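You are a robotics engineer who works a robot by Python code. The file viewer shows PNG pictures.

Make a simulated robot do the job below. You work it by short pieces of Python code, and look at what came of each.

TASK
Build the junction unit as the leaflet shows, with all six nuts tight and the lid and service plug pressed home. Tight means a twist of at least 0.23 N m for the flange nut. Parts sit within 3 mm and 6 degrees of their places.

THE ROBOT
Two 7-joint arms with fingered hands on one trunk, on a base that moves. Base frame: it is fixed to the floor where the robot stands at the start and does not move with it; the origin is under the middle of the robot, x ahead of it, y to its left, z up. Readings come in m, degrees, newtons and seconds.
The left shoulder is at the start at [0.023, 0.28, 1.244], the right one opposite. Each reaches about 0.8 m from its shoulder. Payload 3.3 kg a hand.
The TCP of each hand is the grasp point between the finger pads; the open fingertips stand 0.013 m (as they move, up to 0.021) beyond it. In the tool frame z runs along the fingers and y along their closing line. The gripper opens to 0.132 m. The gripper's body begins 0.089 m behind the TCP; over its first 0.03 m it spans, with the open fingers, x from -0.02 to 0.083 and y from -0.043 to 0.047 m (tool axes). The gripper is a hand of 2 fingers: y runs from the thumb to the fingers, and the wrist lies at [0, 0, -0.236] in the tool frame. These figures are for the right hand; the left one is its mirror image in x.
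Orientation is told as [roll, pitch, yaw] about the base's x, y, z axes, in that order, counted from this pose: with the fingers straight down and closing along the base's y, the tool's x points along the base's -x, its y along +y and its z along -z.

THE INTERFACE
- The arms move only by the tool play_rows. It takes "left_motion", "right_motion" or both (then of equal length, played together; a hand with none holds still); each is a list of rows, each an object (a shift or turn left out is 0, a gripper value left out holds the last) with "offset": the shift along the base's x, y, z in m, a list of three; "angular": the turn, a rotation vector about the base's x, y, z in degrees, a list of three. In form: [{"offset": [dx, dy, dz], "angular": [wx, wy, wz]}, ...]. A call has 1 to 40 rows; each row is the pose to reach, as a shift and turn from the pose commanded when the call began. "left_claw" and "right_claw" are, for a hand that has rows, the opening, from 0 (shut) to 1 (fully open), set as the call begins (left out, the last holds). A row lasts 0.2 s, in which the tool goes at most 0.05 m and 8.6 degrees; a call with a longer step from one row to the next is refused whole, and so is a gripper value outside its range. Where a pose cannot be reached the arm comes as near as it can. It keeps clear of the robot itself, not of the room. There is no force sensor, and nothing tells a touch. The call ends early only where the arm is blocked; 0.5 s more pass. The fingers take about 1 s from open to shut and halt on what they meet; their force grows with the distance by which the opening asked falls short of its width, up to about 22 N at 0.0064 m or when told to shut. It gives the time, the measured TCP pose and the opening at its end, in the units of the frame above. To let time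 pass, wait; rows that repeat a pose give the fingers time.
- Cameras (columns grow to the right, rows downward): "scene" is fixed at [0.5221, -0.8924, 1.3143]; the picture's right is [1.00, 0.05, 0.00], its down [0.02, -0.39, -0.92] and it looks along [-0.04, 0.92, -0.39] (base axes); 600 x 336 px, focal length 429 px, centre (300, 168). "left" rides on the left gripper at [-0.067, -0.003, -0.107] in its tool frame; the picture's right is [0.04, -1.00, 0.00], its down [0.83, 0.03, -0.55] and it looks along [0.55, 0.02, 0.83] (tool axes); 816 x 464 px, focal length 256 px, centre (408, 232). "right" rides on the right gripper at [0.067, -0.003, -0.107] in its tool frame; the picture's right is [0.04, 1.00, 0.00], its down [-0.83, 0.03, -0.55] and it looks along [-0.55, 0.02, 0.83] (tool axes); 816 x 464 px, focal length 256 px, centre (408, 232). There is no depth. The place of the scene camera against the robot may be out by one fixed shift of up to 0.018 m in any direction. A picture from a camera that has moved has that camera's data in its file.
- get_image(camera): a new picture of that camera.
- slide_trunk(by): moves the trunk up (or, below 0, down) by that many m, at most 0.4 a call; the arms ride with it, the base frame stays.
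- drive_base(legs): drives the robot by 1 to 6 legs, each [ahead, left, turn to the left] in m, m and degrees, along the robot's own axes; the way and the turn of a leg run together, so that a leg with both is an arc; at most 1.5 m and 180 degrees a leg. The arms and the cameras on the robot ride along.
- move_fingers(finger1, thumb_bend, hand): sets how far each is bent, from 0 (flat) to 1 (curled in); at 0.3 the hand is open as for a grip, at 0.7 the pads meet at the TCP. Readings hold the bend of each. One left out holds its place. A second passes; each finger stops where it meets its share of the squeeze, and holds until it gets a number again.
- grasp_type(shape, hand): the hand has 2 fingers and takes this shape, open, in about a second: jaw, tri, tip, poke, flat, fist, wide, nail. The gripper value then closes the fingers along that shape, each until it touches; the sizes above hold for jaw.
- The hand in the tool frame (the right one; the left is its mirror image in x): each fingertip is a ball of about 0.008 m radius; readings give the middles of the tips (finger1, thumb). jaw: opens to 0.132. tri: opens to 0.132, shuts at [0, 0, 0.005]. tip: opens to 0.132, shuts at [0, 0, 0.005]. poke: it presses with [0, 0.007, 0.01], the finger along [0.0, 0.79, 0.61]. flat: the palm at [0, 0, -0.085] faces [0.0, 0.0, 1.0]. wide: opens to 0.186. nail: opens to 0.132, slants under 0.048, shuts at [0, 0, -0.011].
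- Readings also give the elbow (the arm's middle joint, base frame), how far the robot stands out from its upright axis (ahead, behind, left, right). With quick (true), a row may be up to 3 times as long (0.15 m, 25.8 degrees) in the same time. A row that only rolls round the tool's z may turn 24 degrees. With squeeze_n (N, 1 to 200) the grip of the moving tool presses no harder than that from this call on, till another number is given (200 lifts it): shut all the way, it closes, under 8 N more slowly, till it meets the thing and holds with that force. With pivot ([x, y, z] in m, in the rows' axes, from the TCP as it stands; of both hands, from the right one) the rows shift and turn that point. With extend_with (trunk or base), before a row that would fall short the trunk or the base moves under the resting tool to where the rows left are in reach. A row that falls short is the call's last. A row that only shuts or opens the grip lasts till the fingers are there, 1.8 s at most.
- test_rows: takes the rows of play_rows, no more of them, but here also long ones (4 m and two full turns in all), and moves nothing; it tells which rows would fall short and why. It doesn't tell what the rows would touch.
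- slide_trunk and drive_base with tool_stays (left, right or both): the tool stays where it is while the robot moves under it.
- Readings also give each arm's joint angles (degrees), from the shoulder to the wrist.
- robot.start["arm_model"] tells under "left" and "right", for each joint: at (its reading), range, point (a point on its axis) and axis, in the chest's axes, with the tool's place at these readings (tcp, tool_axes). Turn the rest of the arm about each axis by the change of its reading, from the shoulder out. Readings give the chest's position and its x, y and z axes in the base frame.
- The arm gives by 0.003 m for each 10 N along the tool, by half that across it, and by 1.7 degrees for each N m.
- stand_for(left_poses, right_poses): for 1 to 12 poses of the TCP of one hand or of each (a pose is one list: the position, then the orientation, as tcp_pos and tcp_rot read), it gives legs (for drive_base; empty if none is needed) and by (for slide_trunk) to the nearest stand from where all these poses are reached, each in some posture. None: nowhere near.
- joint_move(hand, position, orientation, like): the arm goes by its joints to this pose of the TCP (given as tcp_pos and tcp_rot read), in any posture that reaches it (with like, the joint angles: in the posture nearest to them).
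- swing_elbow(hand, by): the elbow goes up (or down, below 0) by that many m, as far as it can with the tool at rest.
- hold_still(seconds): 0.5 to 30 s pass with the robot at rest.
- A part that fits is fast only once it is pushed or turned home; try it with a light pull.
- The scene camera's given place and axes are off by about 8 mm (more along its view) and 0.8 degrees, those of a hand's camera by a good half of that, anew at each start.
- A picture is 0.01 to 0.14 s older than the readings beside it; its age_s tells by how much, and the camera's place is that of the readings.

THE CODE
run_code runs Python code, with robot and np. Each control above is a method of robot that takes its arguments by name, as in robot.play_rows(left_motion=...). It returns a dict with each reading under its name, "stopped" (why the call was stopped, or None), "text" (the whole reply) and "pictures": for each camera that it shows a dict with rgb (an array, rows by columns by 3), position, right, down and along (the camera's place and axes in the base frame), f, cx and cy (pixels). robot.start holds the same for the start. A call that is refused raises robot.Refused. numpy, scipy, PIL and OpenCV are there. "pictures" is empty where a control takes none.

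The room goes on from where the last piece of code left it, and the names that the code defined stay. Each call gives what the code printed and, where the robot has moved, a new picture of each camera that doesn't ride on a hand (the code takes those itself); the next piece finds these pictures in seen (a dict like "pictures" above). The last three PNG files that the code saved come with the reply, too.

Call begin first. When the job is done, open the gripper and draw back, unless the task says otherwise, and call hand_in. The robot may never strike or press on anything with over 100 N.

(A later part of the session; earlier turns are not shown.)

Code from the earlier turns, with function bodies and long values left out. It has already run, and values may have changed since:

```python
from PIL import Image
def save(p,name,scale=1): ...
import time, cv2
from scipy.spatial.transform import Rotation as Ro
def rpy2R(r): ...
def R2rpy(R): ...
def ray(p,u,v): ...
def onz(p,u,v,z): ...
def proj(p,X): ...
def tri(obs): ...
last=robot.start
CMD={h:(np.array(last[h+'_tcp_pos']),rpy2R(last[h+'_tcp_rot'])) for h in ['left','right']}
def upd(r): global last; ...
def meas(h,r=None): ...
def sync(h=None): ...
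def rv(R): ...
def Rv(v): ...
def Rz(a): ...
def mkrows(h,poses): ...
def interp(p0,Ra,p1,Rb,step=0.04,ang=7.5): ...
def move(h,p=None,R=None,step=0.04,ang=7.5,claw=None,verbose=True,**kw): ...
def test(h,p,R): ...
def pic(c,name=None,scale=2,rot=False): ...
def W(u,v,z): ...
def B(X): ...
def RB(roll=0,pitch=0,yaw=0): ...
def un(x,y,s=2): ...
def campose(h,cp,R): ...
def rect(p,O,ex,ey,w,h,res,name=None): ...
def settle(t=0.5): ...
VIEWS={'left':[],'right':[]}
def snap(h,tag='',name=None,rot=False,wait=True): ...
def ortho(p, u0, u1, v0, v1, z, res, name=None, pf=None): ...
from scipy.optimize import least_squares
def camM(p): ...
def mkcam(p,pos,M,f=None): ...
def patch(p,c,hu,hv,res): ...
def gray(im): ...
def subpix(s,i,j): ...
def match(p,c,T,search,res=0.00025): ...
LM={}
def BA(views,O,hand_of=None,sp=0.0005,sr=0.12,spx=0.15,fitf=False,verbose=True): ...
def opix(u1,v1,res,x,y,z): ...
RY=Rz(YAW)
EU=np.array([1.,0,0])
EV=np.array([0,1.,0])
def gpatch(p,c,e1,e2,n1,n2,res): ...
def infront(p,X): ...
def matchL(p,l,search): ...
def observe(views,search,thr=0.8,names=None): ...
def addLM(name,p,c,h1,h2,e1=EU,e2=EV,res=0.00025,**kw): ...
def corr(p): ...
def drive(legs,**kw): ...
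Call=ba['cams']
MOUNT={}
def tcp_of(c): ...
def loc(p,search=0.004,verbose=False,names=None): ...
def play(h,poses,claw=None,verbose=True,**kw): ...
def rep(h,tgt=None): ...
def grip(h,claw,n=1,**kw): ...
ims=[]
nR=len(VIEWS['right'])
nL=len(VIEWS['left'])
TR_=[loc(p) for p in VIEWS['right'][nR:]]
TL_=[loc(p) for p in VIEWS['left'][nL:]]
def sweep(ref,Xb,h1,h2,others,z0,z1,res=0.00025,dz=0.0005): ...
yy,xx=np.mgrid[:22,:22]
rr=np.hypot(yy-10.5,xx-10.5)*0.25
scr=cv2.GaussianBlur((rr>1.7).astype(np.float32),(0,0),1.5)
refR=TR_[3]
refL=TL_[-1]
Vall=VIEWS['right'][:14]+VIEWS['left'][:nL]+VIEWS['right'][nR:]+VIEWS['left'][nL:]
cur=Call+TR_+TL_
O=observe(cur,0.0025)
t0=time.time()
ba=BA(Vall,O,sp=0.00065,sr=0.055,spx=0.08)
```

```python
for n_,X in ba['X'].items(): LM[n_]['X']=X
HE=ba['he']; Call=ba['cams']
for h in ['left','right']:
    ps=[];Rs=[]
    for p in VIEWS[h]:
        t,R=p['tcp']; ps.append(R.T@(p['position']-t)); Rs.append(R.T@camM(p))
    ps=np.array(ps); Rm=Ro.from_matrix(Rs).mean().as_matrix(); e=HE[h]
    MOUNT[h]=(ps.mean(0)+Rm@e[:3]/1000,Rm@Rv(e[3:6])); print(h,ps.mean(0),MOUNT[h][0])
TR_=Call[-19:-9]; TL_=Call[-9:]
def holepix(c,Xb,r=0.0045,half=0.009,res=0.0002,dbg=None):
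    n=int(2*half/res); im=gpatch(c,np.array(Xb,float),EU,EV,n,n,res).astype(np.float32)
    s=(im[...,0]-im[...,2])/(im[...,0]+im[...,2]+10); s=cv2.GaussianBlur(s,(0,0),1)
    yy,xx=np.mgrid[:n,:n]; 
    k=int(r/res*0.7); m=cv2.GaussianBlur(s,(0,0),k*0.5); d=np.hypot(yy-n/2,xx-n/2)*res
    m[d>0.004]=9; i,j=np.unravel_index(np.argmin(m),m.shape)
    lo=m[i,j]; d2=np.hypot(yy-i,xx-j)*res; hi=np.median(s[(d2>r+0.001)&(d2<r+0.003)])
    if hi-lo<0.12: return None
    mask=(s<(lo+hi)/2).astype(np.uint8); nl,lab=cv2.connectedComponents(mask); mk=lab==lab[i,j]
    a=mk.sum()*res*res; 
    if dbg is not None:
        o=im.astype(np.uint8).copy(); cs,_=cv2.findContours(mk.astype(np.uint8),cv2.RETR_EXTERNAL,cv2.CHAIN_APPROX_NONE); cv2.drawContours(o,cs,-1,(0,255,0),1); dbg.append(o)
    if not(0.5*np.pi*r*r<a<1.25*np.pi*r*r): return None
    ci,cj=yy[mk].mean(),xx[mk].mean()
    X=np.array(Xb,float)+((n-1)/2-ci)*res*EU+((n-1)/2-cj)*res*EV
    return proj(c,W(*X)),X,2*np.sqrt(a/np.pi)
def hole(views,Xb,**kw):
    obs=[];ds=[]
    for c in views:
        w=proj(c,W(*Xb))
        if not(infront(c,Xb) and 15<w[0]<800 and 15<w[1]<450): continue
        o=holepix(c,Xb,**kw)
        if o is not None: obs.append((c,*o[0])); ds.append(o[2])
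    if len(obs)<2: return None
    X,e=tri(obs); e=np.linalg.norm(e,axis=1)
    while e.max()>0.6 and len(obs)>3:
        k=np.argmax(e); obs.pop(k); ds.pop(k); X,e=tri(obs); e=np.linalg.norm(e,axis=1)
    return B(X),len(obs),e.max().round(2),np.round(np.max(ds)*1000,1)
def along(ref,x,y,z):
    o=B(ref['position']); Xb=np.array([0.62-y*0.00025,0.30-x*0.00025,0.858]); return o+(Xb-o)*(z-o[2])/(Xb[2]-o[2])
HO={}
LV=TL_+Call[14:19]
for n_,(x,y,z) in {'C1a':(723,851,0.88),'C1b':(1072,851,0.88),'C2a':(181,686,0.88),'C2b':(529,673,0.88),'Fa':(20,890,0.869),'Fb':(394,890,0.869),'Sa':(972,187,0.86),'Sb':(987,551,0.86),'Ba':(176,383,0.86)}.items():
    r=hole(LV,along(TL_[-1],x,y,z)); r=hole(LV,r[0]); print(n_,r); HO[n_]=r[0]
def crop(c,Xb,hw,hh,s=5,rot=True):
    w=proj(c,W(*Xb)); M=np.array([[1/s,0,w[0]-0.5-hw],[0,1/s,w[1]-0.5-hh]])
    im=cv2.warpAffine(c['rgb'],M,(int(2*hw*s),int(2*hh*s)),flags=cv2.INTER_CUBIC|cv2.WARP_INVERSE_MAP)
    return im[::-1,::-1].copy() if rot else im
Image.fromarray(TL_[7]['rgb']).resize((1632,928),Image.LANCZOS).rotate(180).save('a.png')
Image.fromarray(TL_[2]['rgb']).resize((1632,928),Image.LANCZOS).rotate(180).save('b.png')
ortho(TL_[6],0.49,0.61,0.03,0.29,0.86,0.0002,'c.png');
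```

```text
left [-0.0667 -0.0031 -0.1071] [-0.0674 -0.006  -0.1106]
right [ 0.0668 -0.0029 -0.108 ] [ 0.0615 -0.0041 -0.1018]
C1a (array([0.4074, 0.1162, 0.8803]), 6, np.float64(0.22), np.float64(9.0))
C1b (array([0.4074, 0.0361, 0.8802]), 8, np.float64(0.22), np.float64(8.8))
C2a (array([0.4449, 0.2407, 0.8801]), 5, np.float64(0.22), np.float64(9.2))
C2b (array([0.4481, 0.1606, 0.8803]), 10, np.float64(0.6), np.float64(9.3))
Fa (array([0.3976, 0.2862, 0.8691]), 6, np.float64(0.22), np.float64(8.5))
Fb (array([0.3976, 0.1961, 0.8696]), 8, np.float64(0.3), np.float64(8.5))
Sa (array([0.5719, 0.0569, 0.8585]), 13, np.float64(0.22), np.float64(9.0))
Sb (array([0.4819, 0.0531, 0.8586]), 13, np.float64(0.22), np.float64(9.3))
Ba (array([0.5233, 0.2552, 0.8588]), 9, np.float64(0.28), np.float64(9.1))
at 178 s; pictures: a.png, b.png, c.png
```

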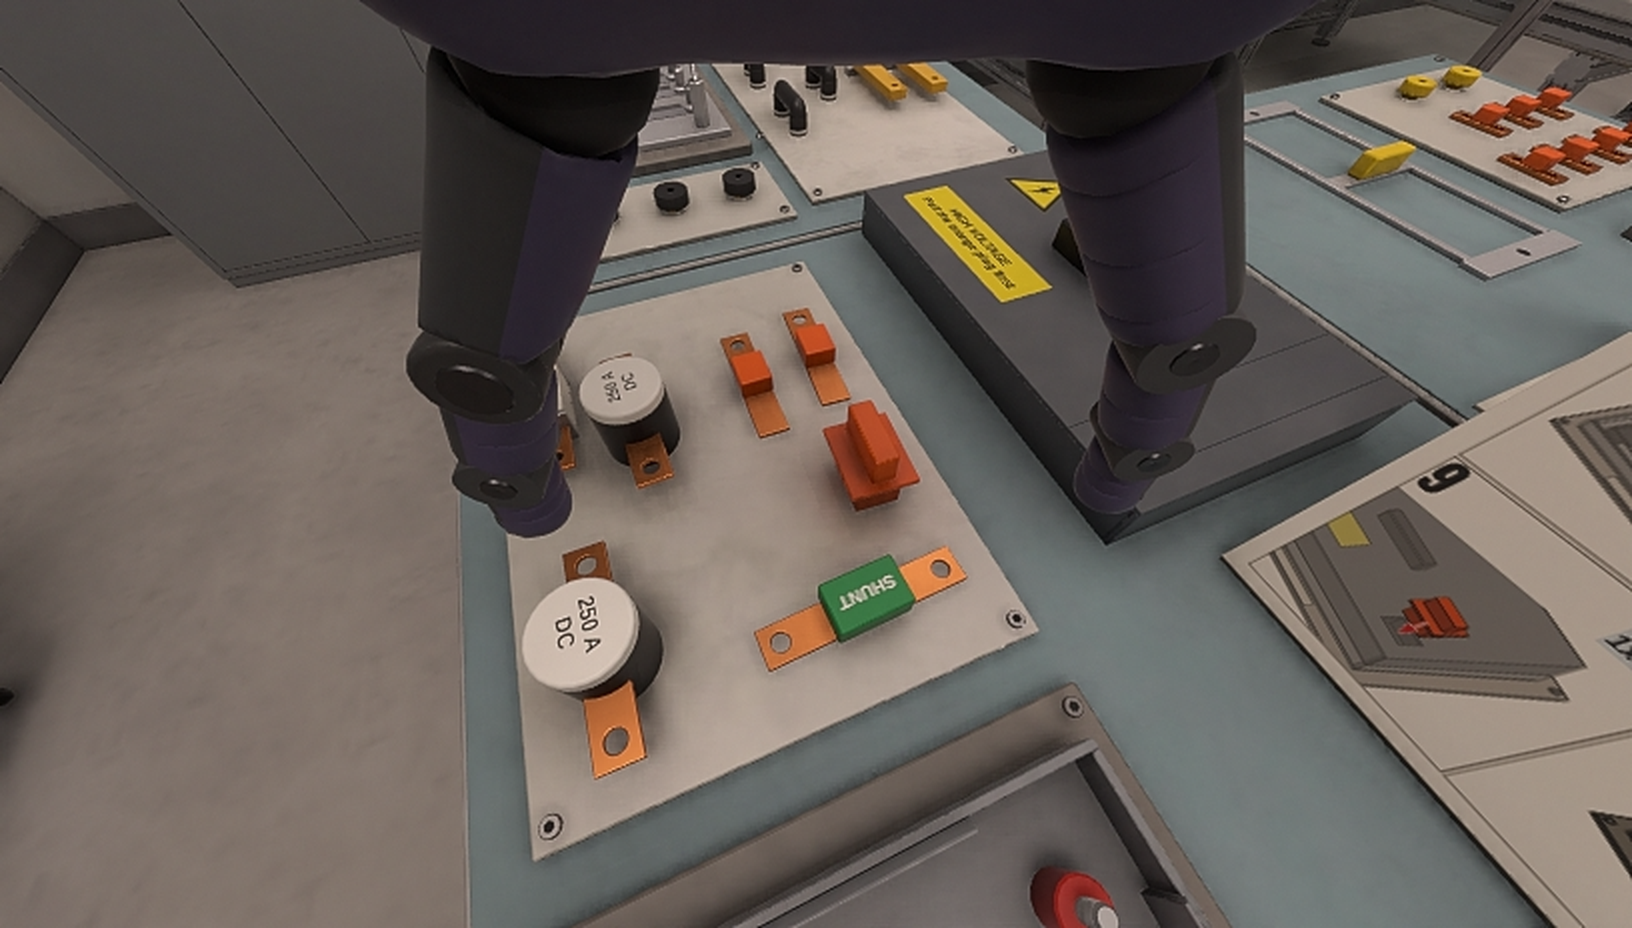

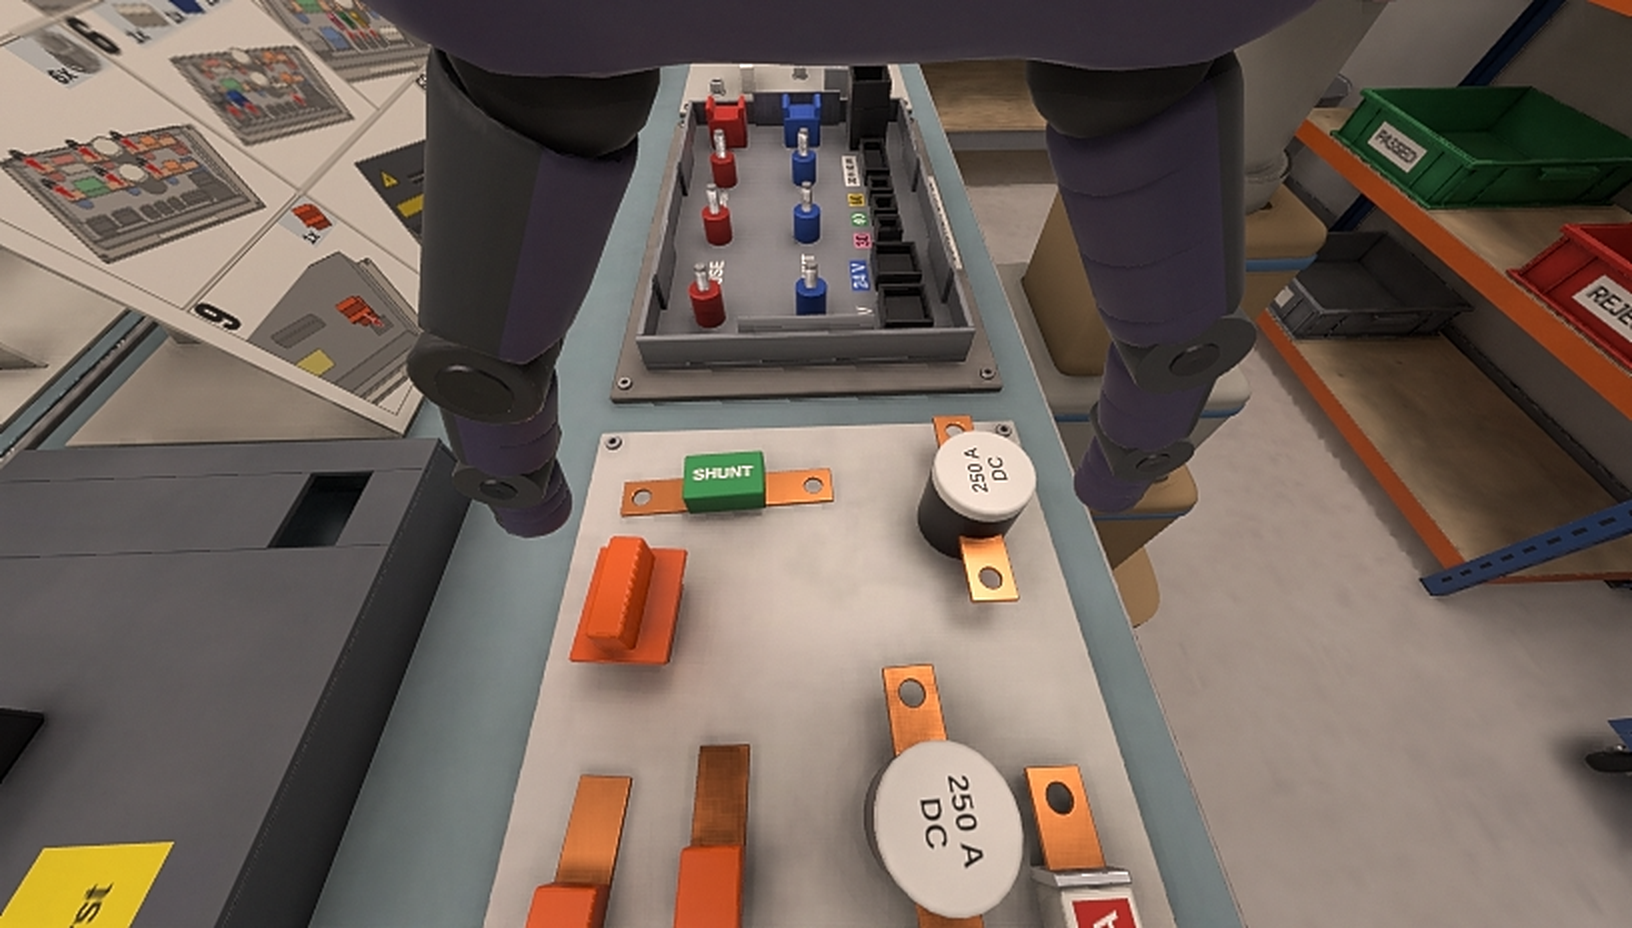

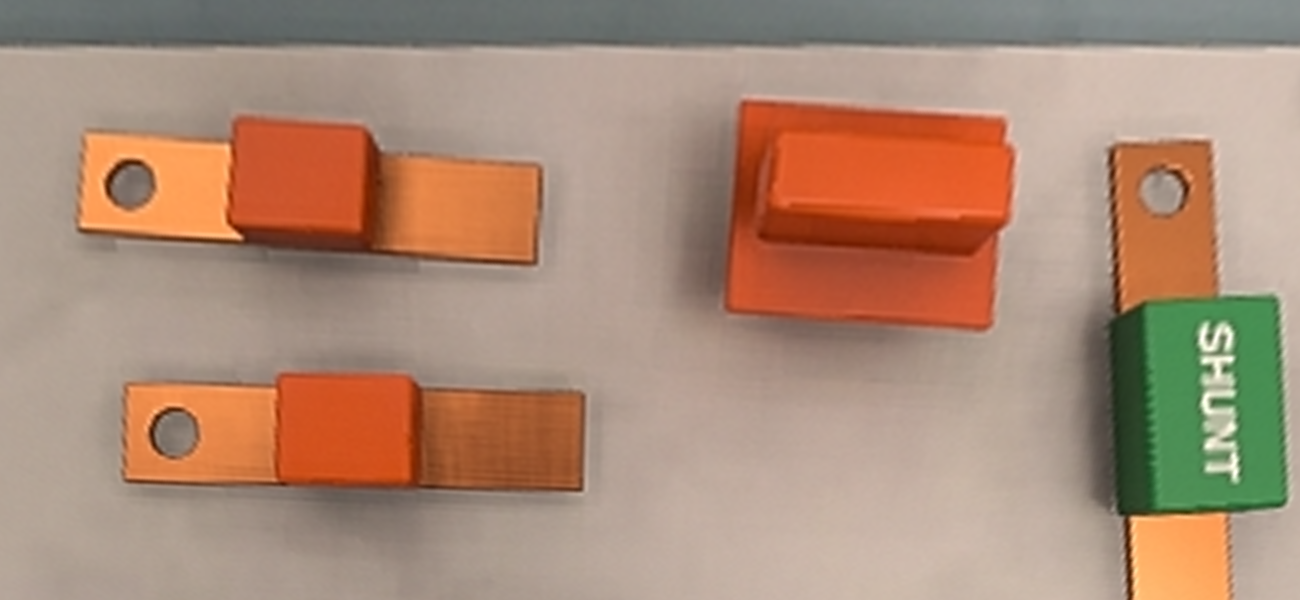

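```python
OFF={h:(np.zeros(3),np.eye(3)) for h in ['left','right']}
def look(h,tag='',name=None,verbose=True,rot=True):
    q=snap(h,tag,name,rot=rot); c=loc(q); t,R=c['true']
    OFF[h]=(t-CMD[h][0],R@CMD[h][1].T)
    if verbose: print(' look',h,'n',c['n'],'B',B(t),'rpy',np.round(R2rpy(RY.T@R),2),'off',np.round(B(OFF[h][0])*1000,1),np.round(B(rv(OFF[h][1])),2),'open',last[h+'_opening'],'J',last[h+'_joint angles'])
    return c
def tocmd(h,Xb,R): return W(*Xb)-OFF[h][0],OFF[h][1].T@R
def go(h,Xb,R=None,**kw):
    if R is None: R=OFF[h][1]@CMD[h][1]
    p,Rc=tocmd(h,Xb,R); kw.setdefault('verbose',False)
    return move(h,p,Rc,**kw)
def servo(h,Xb,R,tol=0.0004,n=3,name=None,**kw):
    for i in range(n):
        r=go(h,Xb,R,**kw); c=look(h,name=name)
        if r['stopped']: break
        t,Rt=c['true']
        if np.linalg.norm(B(t)-Xb)<tol and np.linalg.norm(rv(Rt@R.T))<0.4: break
    return c
def now(h): return B(CMD[h][0]+OFF[h][0]),OFF[h][1]@CMD[h][1]
cC1=(HO['C1a']+HO['C1b'])/2
go('left',[cC1[0],cC1[1],0.98],RB(0,0,135),claw=0.46)
c=servo('left',np.array([cC1[0],cC1[1],0.93]),RB(0,0,135),name='a.png')
```

```text
look left n 10 B [0.4067 0.0754 0.9306] rpy [  0.17  -0.18 135.04] off [-0.7 -0.7  0.6] [0.01 0.25 0.04] open 0.06 J [119.5, 57.5, -130.2, 124.8, -69.0, 3.7, 18.0]
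 look left n 9 B [0.4075 0.0751 0.9301] rpy [  0.05   0.27 135.04] off [-0.7 -1.7  0.8] [-0.22  0.09  0.08] open 0.06 J [119.5, 57.9, -130.2, 125.0, -68.7, 3.3, 17.8]
 look left n 9 B [0.4075 0.0766 0.93  ] rpy [  0.04   0.29 135.02] off [-0.6 -1.3  0.7] [-0.45 -0.09  0.1 ] open 0.06 J [119.5, 58.1, -130.3, 124.8, -68.8, 3.3, 17.5]
at 183 s; pictures: scene, a.png
```

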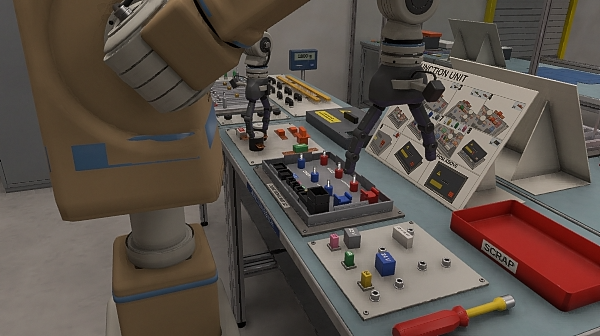

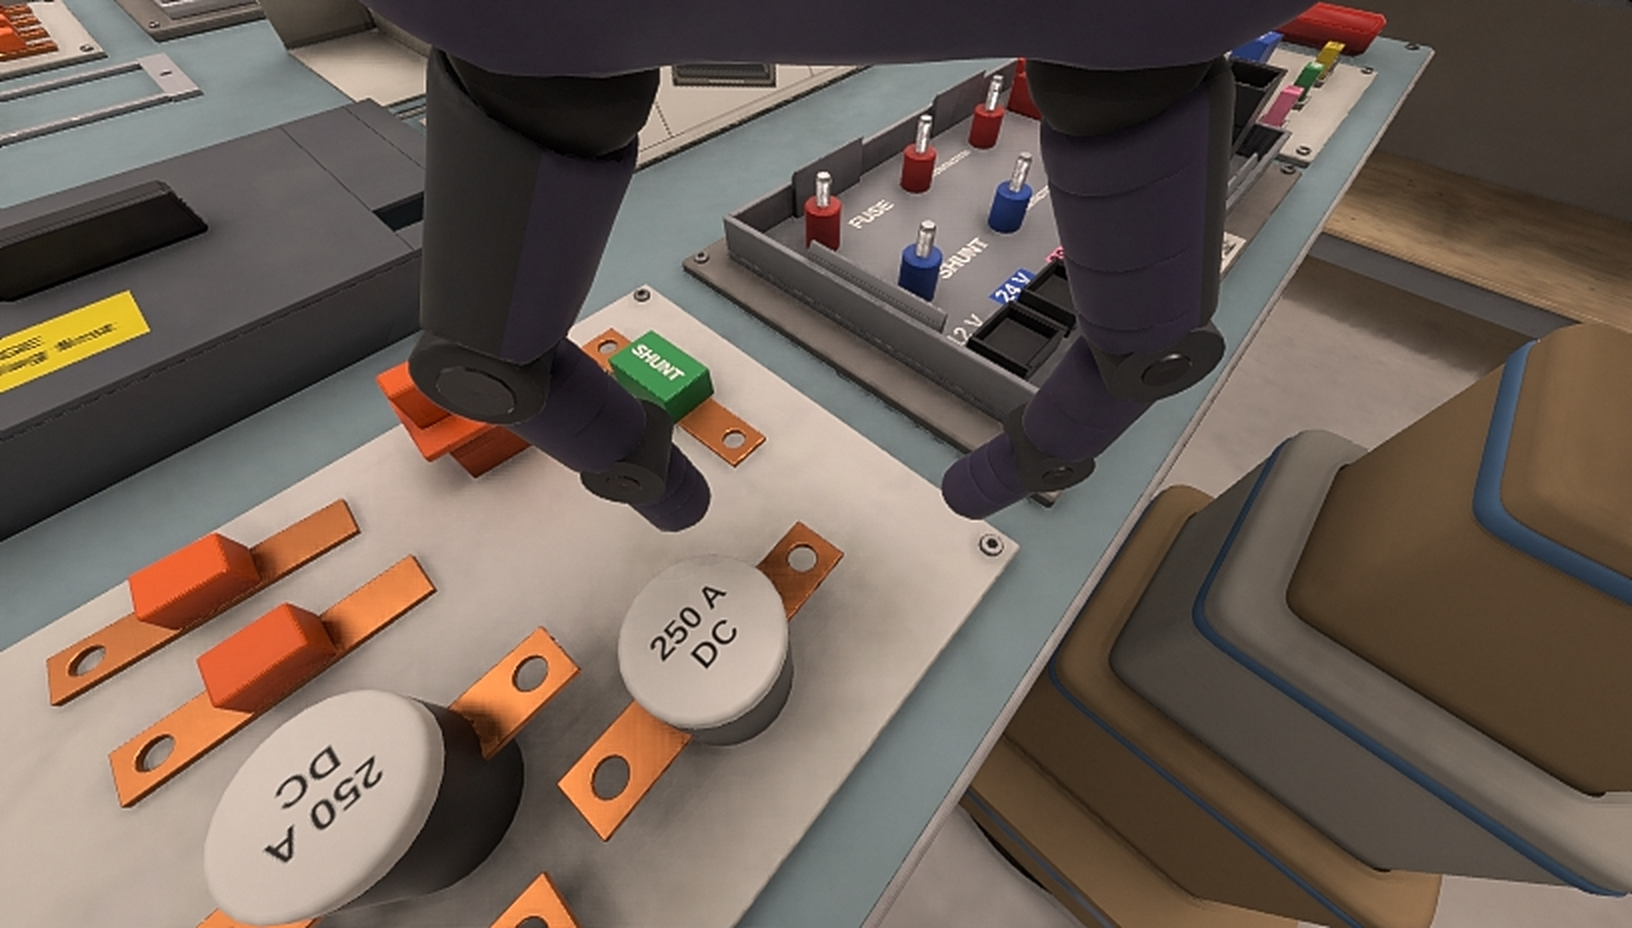

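```python
for x,y in [(800,558),(610,777),(529,673)]:
    print(B(onz(c,*un(x,y),0.8803)))
print(B(onz(c,*un(990,545),0.860)), B(c['position']), B(VIEWS['left'][-1]['position']))
print(HO)
ims=[ortho(loc(q),0.35,0.52,0.0,0.26,0.8803,0.0004) for q in VIEWS['left'][-4:]]
Image.fromarray(np.vstack([np.hstack(ims[:2]),np.hstack(ims[2:])])).save('a.png')
pic('scene','b.png',3);
```

```text
[0.4152 0.0806 0.8803]
[0.4093 0.1603 0.8803]
[0.449  0.1612 0.8803]
[0.3717 0.0213 0.86  ] [0.3637 0.1289 1.0403] [0.361  0.1261 1.0361]
{'C1a': array([0.4074, 0.1162, 0.8803]), 'C1b': array([0.4074, 0.0361, 0.8802]), 'C2a': array([0.4449, 0.2407, 0.8801]), 'C2b': array([0.4481, 0.1606, 0.8803]), 'Fa': array([0.3976, 0.2862, 0.8691]), 'Fb': array([0.3976, 0.1961, 0.8696]), 'Sa': array([0.5719, 0.0569, 0.8585]), 'Sb': array([0.4819, 0.0531, 0.8586]), 'Ba': array([0.5233, 0.2552, 0.8588])}
at 183 s; pictures: a.png, b.png
```

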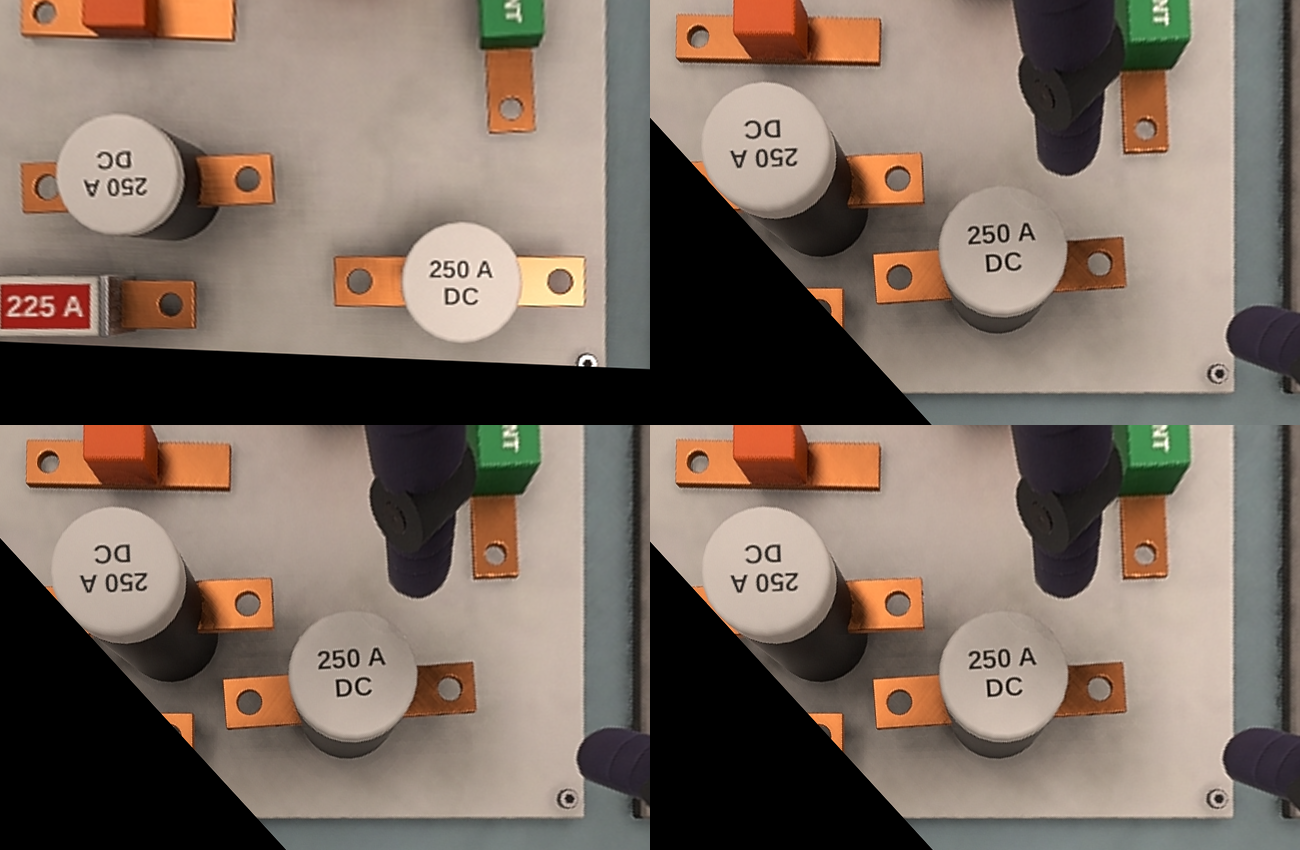

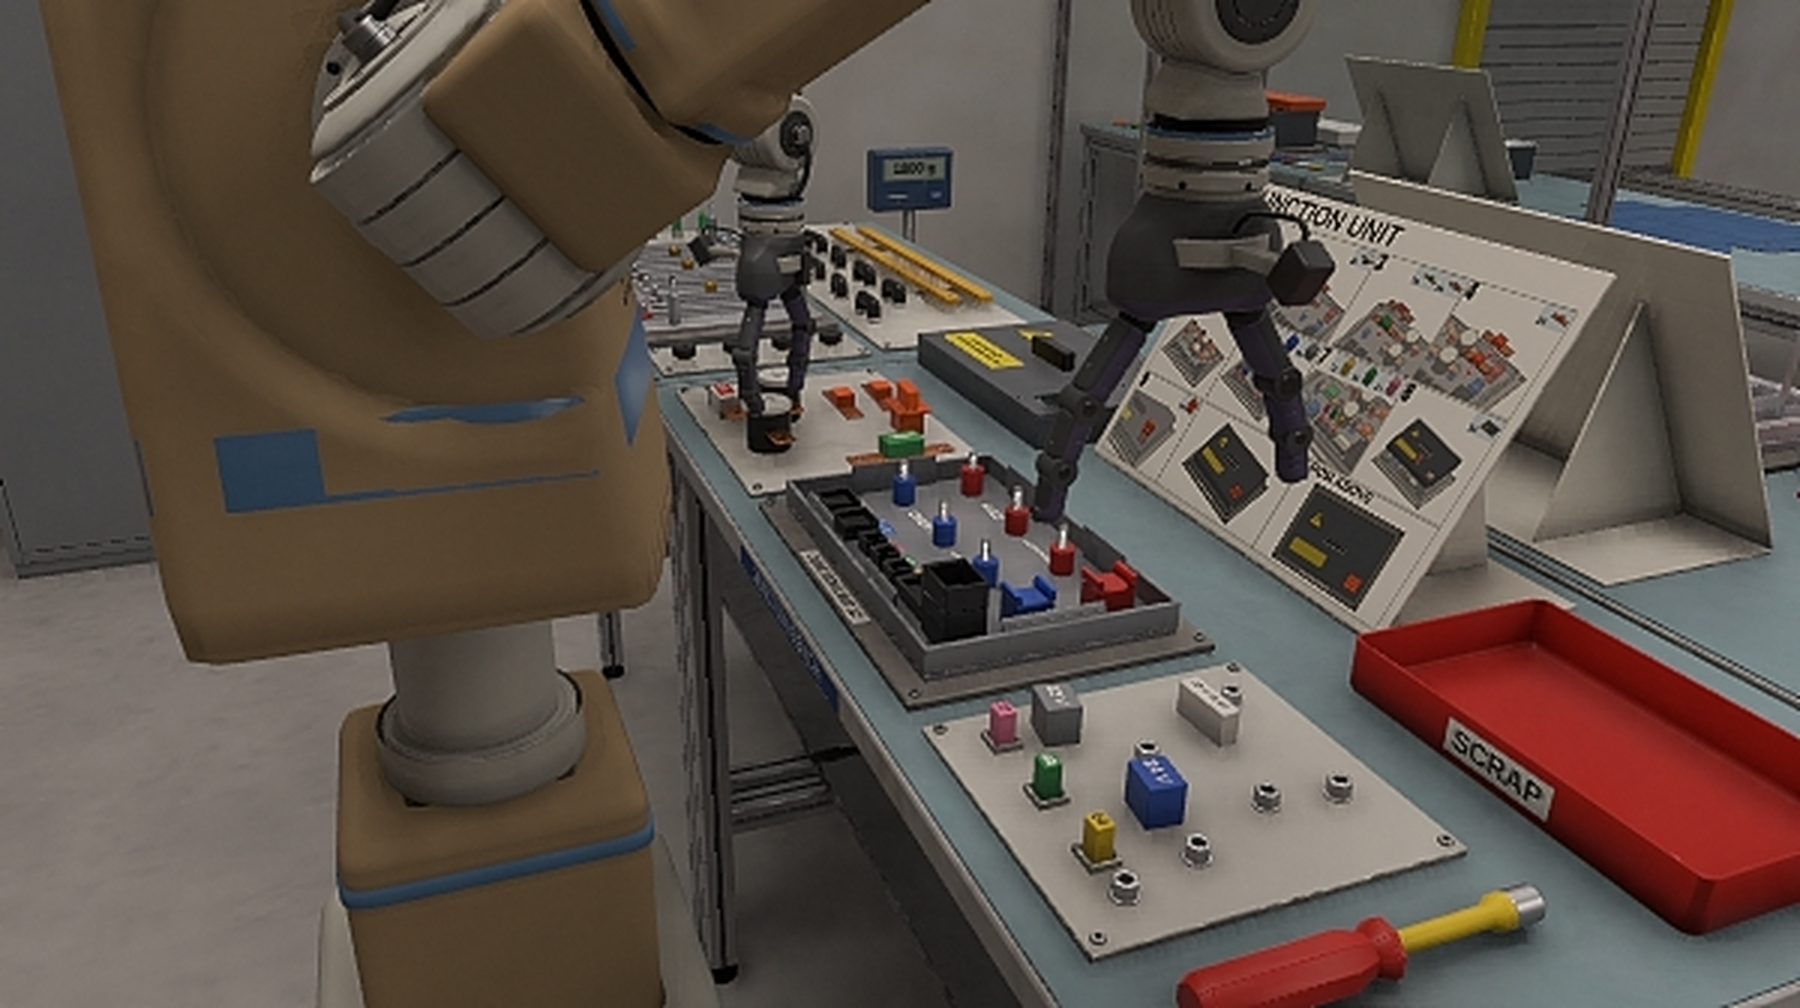

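```python
PT={n:LM.pop(n) for n in ['pC1']}
def holes1(c,guesses,**kw):
    out=[]
    for g in guesses:
        o=holepix(c,g,**kw)
        if o is not None: o=holepix(c,o[1],**kw)
        out.append(None if o is None else o[1])
    return out
c=look('left')
h=holes1(c,[[0.4093,0.1603,0.8803],[0.4152,0.0806,0.8803]]); print(h)
cC1=(h[0]+h[1])/2; aC1=np.degrees(np.arctan2(h[1][0]-h[0][0],h[0][1]-h[1][1])); print(cC1,aC1)
go('left',[0.4075,0.0766,0.94],step=0.01)
go('left',[cC1[0],cC1[1],0.94],RB(0,0,135+aC1),step=0.012)
c=servo('left',np.array([cC1[0],cC1[1],0.925]),RB(0,0,135+aC1),name='a.png',step=0.008,n=2)
print(holes1(c,h))
```

```text
look left n 9 B [0.4076 0.0766 0.93  ] rpy [  0.03   0.29 135.03] off [-0.5 -1.2  0.7] [-0.45 -0.09  0.1 ] open 0.06 J [119.5, 58.1, -130.3, 124.8, -68.8, 3.3, 17.5]
[array([0.4089, 0.1601, 0.8803]), array([0.4143, 0.0804, 0.8803])]
[0.4116 0.1203 0.8803] 3.848593568745928
 look left n 4 B [0.412  0.121  0.9252] rpy [ -0.26  -0.36 138.55] off [-0.1 -0.5  0.9] [-0.02  0.01 -0.19] open 0.06 J [120.0, 63.9, -131.4, 118.6, -71.5, 3.6, 9.7]
 look left n 4 B [0.4124 0.1199 0.9245] rpy [  0.37  -0.18 139.05] off [ 0.7 -0.8  0.4] [-0.18  0.39  0.01] open 0.06 J [119.7, 63.9, -131.3, 118.1, -71.2, 4.1, 9.7]
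[array([0.4089, 0.1602, 0.8803]), None]
at 188 s; pictures: scene, a.png
```

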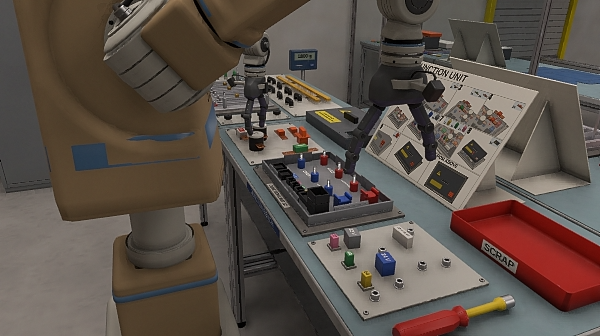

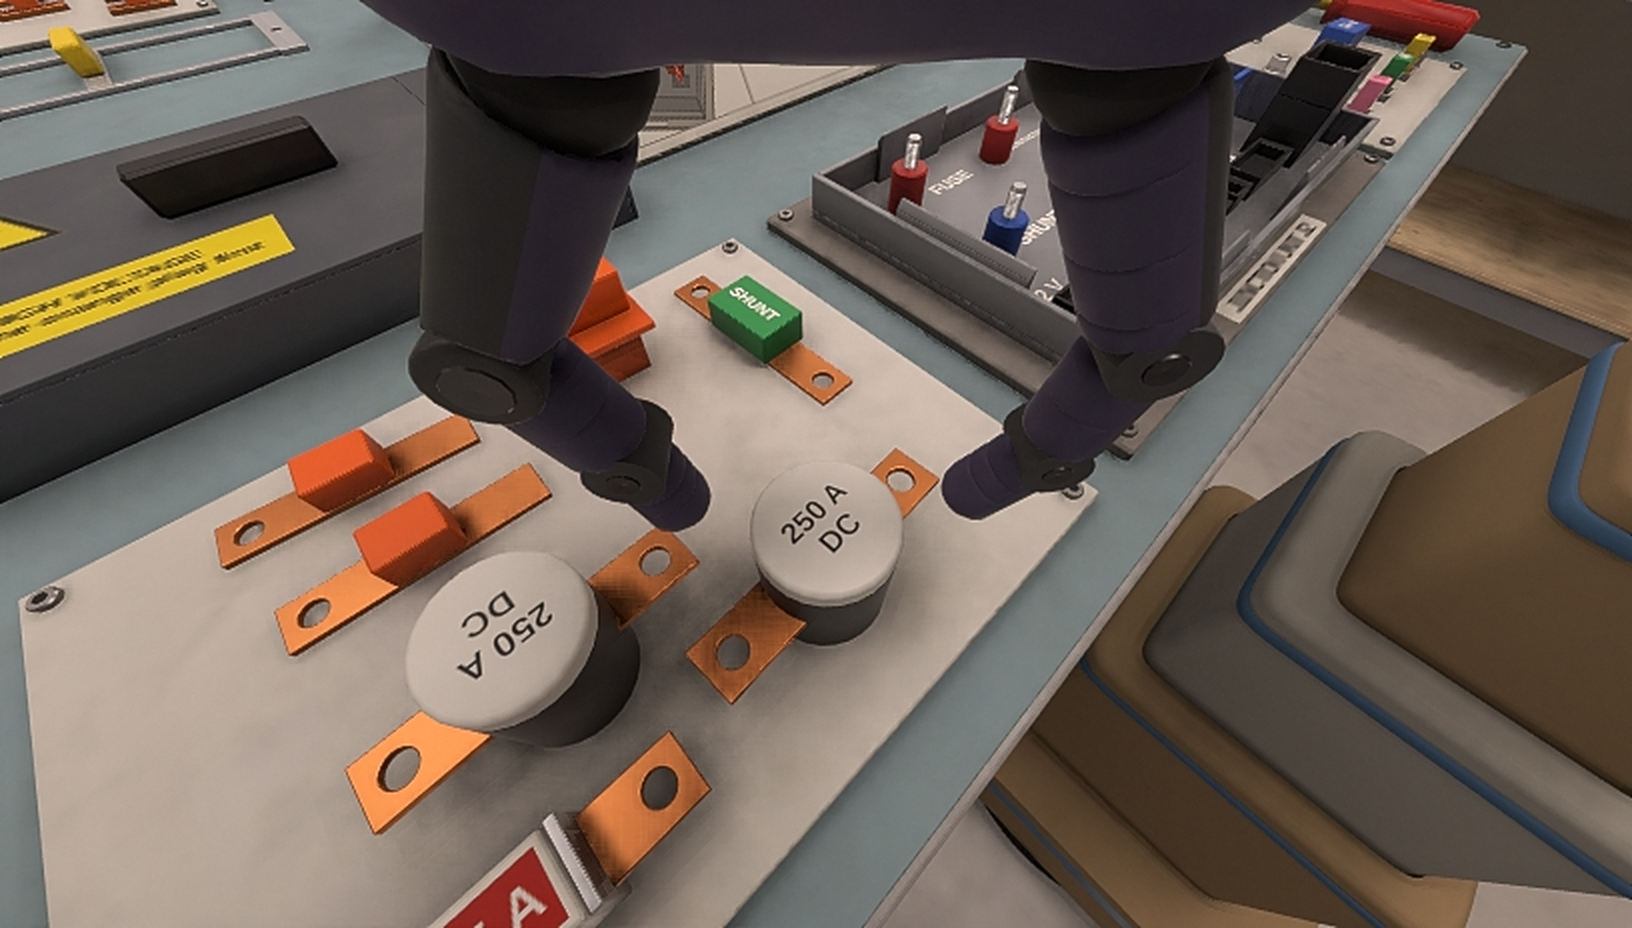

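```python
go('left',[cC1[0],cC1[1],0.900],RB(0,0,135+aC1),step=0.006)
c=look('left')
r=grip('left',0,squeeze_n=16); print(last['left_opening'],last['left_fingertips'])
c=look('left')
go('left',[cC1[0],cC1[1],0.95],step=0.008)
c=look('left',name='a.png'); print(last['left_fingertips'])
```

```text
look left n 3 B [0.4105 0.1204 0.8992] rpy [ -0.17   0.04 139.06] off [-0.4 -0.7 -0.4] [-0.08  0.24  0.21] open 0.06 J [112.1, 64.6, -128.9, 116.9, -68.5, -0.9, 8.5]
0.039 [[0.0005, 0.0262, 0.0051], [0.0001, -0.0282, 0.004]]
 look left n 3 B [0.4106 0.1205 0.8988] rpy [ -0.13   0.05 139.04] off [-0.3 -0.6 -0.8] [-0.12  0.26  0.2 ] open 0.0385 J [112.1, 64.5, -128.9, 116.8, -68.5, -0.9, 8.4]
 look left n 11 B [0.4112 0.1199 0.9508] rpy [ -0.1    0.02 139.07] off [-0.6 -1.   0. ] [-0.12  0.31  0.23] open 0.0385 J [120.1, 65.8, -124.9, 119.9, -77.4, 5.8, 10.5]
[[0.0005, 0.0262, 0.0051], [0.0001, -0.0282, 0.004]]
at 194 s; pictures: scene, a.png
```

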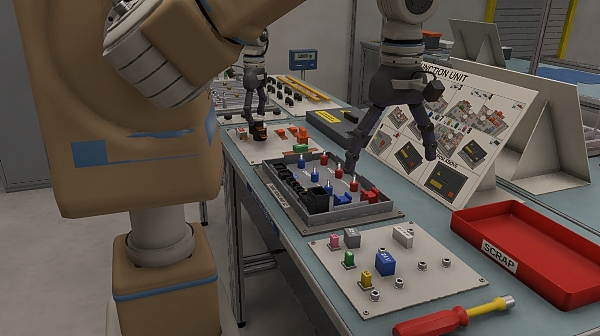

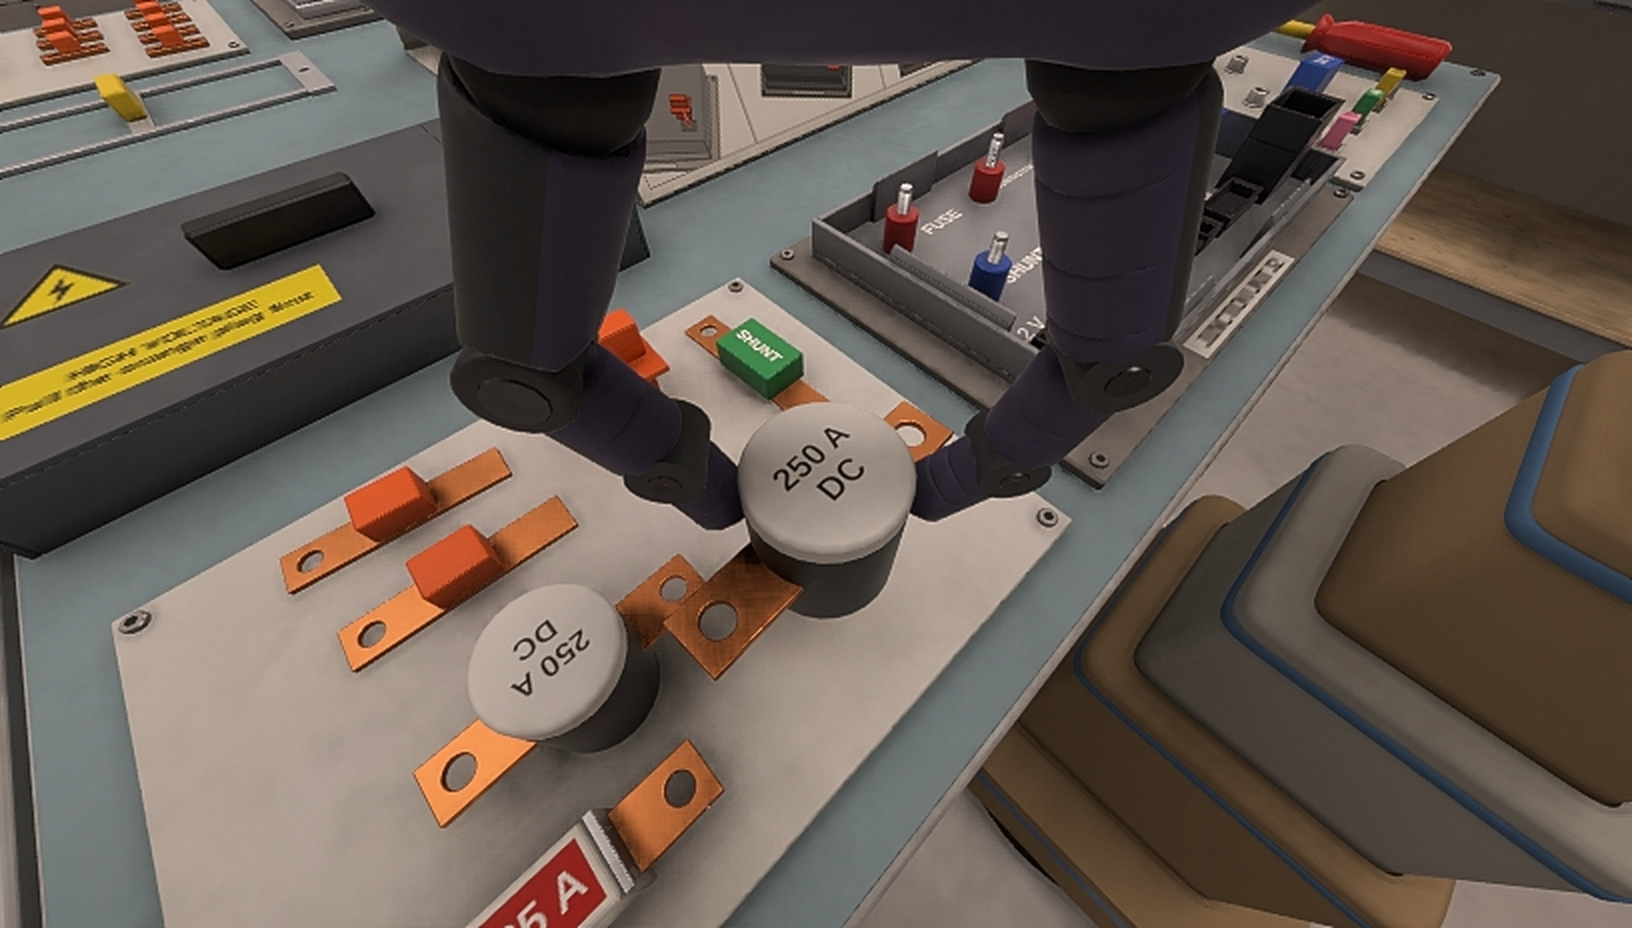

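```python
ST={k:LM[k]['X'].copy() for k in ['R1','R2','R3','B1','B2','B3']}
def intool(c,Xb):
    t,R=c['true']; return R.T@(W(*Xb)-t)
def fromtool(c,x):
    t,R=c['true']; return B(t+R@np.array(x))
# holes in the tool frame from the grasp picture
cg=loc(VIEWS['left'][-2]); held=[intool(cg,x) for x in h]; print(held)
go('left',[cC1[0],cC1[1],0.975],step=0.015)
tgt=(ST['R2']+ST['R3'])/2
go('left',[tgt[0],tgt[1],0.975],RB(0,0,135),step=0.02)
c=look('left')
go('left',[tgt[0],tgt[1],0.934],RB(0,0,135),step=0.008)
go('right',[0.53,-0.37,0.99],RB(0,0,90),step=0.025)
c=look('left',name='a.png'); cr=look('right',name='b.png')
g=[fromtool(c,x) for x in held]; print(g)
print(holes1(c,g),holes1(cr,g))
```

```text
[array([-0.0273, -0.0287,  0.0185]), array([0.029 , 0.028 , 0.0185])]
 look left n 18 B [ 0.5459 -0.2047  0.975 ] rpy [  0.05   0.32 134.79] off [ 0.8 -1.7  0. ] [-0.39  0.13  0.02] open 0.0384 J [109.1, -2.1, -115.8, 69.8, -70.7, 25.8, 27.4]
 look left n 13 B [ 0.5439 -0.202   0.9337] rpy [ -0.36  -0.06 135.26] off [ 0.3  0.4 -0.3] [-0.09 -0.09  0.28] open 0.0384 J [104.0, -2.5, -117.2, 69.5, -68.3, 21.3, 28.5]
 look right n 15 B [ 0.5313 -0.3686  0.9889] rpy [-0.19 -0.03 90.21] off [ 1.3  1.4 -1.1] [ 0.03 -0.19  0.21] open 0.1319 J [114.1, -4.1, -119.0, 74.6, -66.1, 29.8, -11.3]
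[array([ 0.5448, -0.1623,  0.9153]), array([ 0.5449, -0.2422,  0.915 ])]
[array([ 0.5449, -0.1623,  0.9153]), None] [None, None]
at 205 s; pictures: scene, a.png, b.png
```

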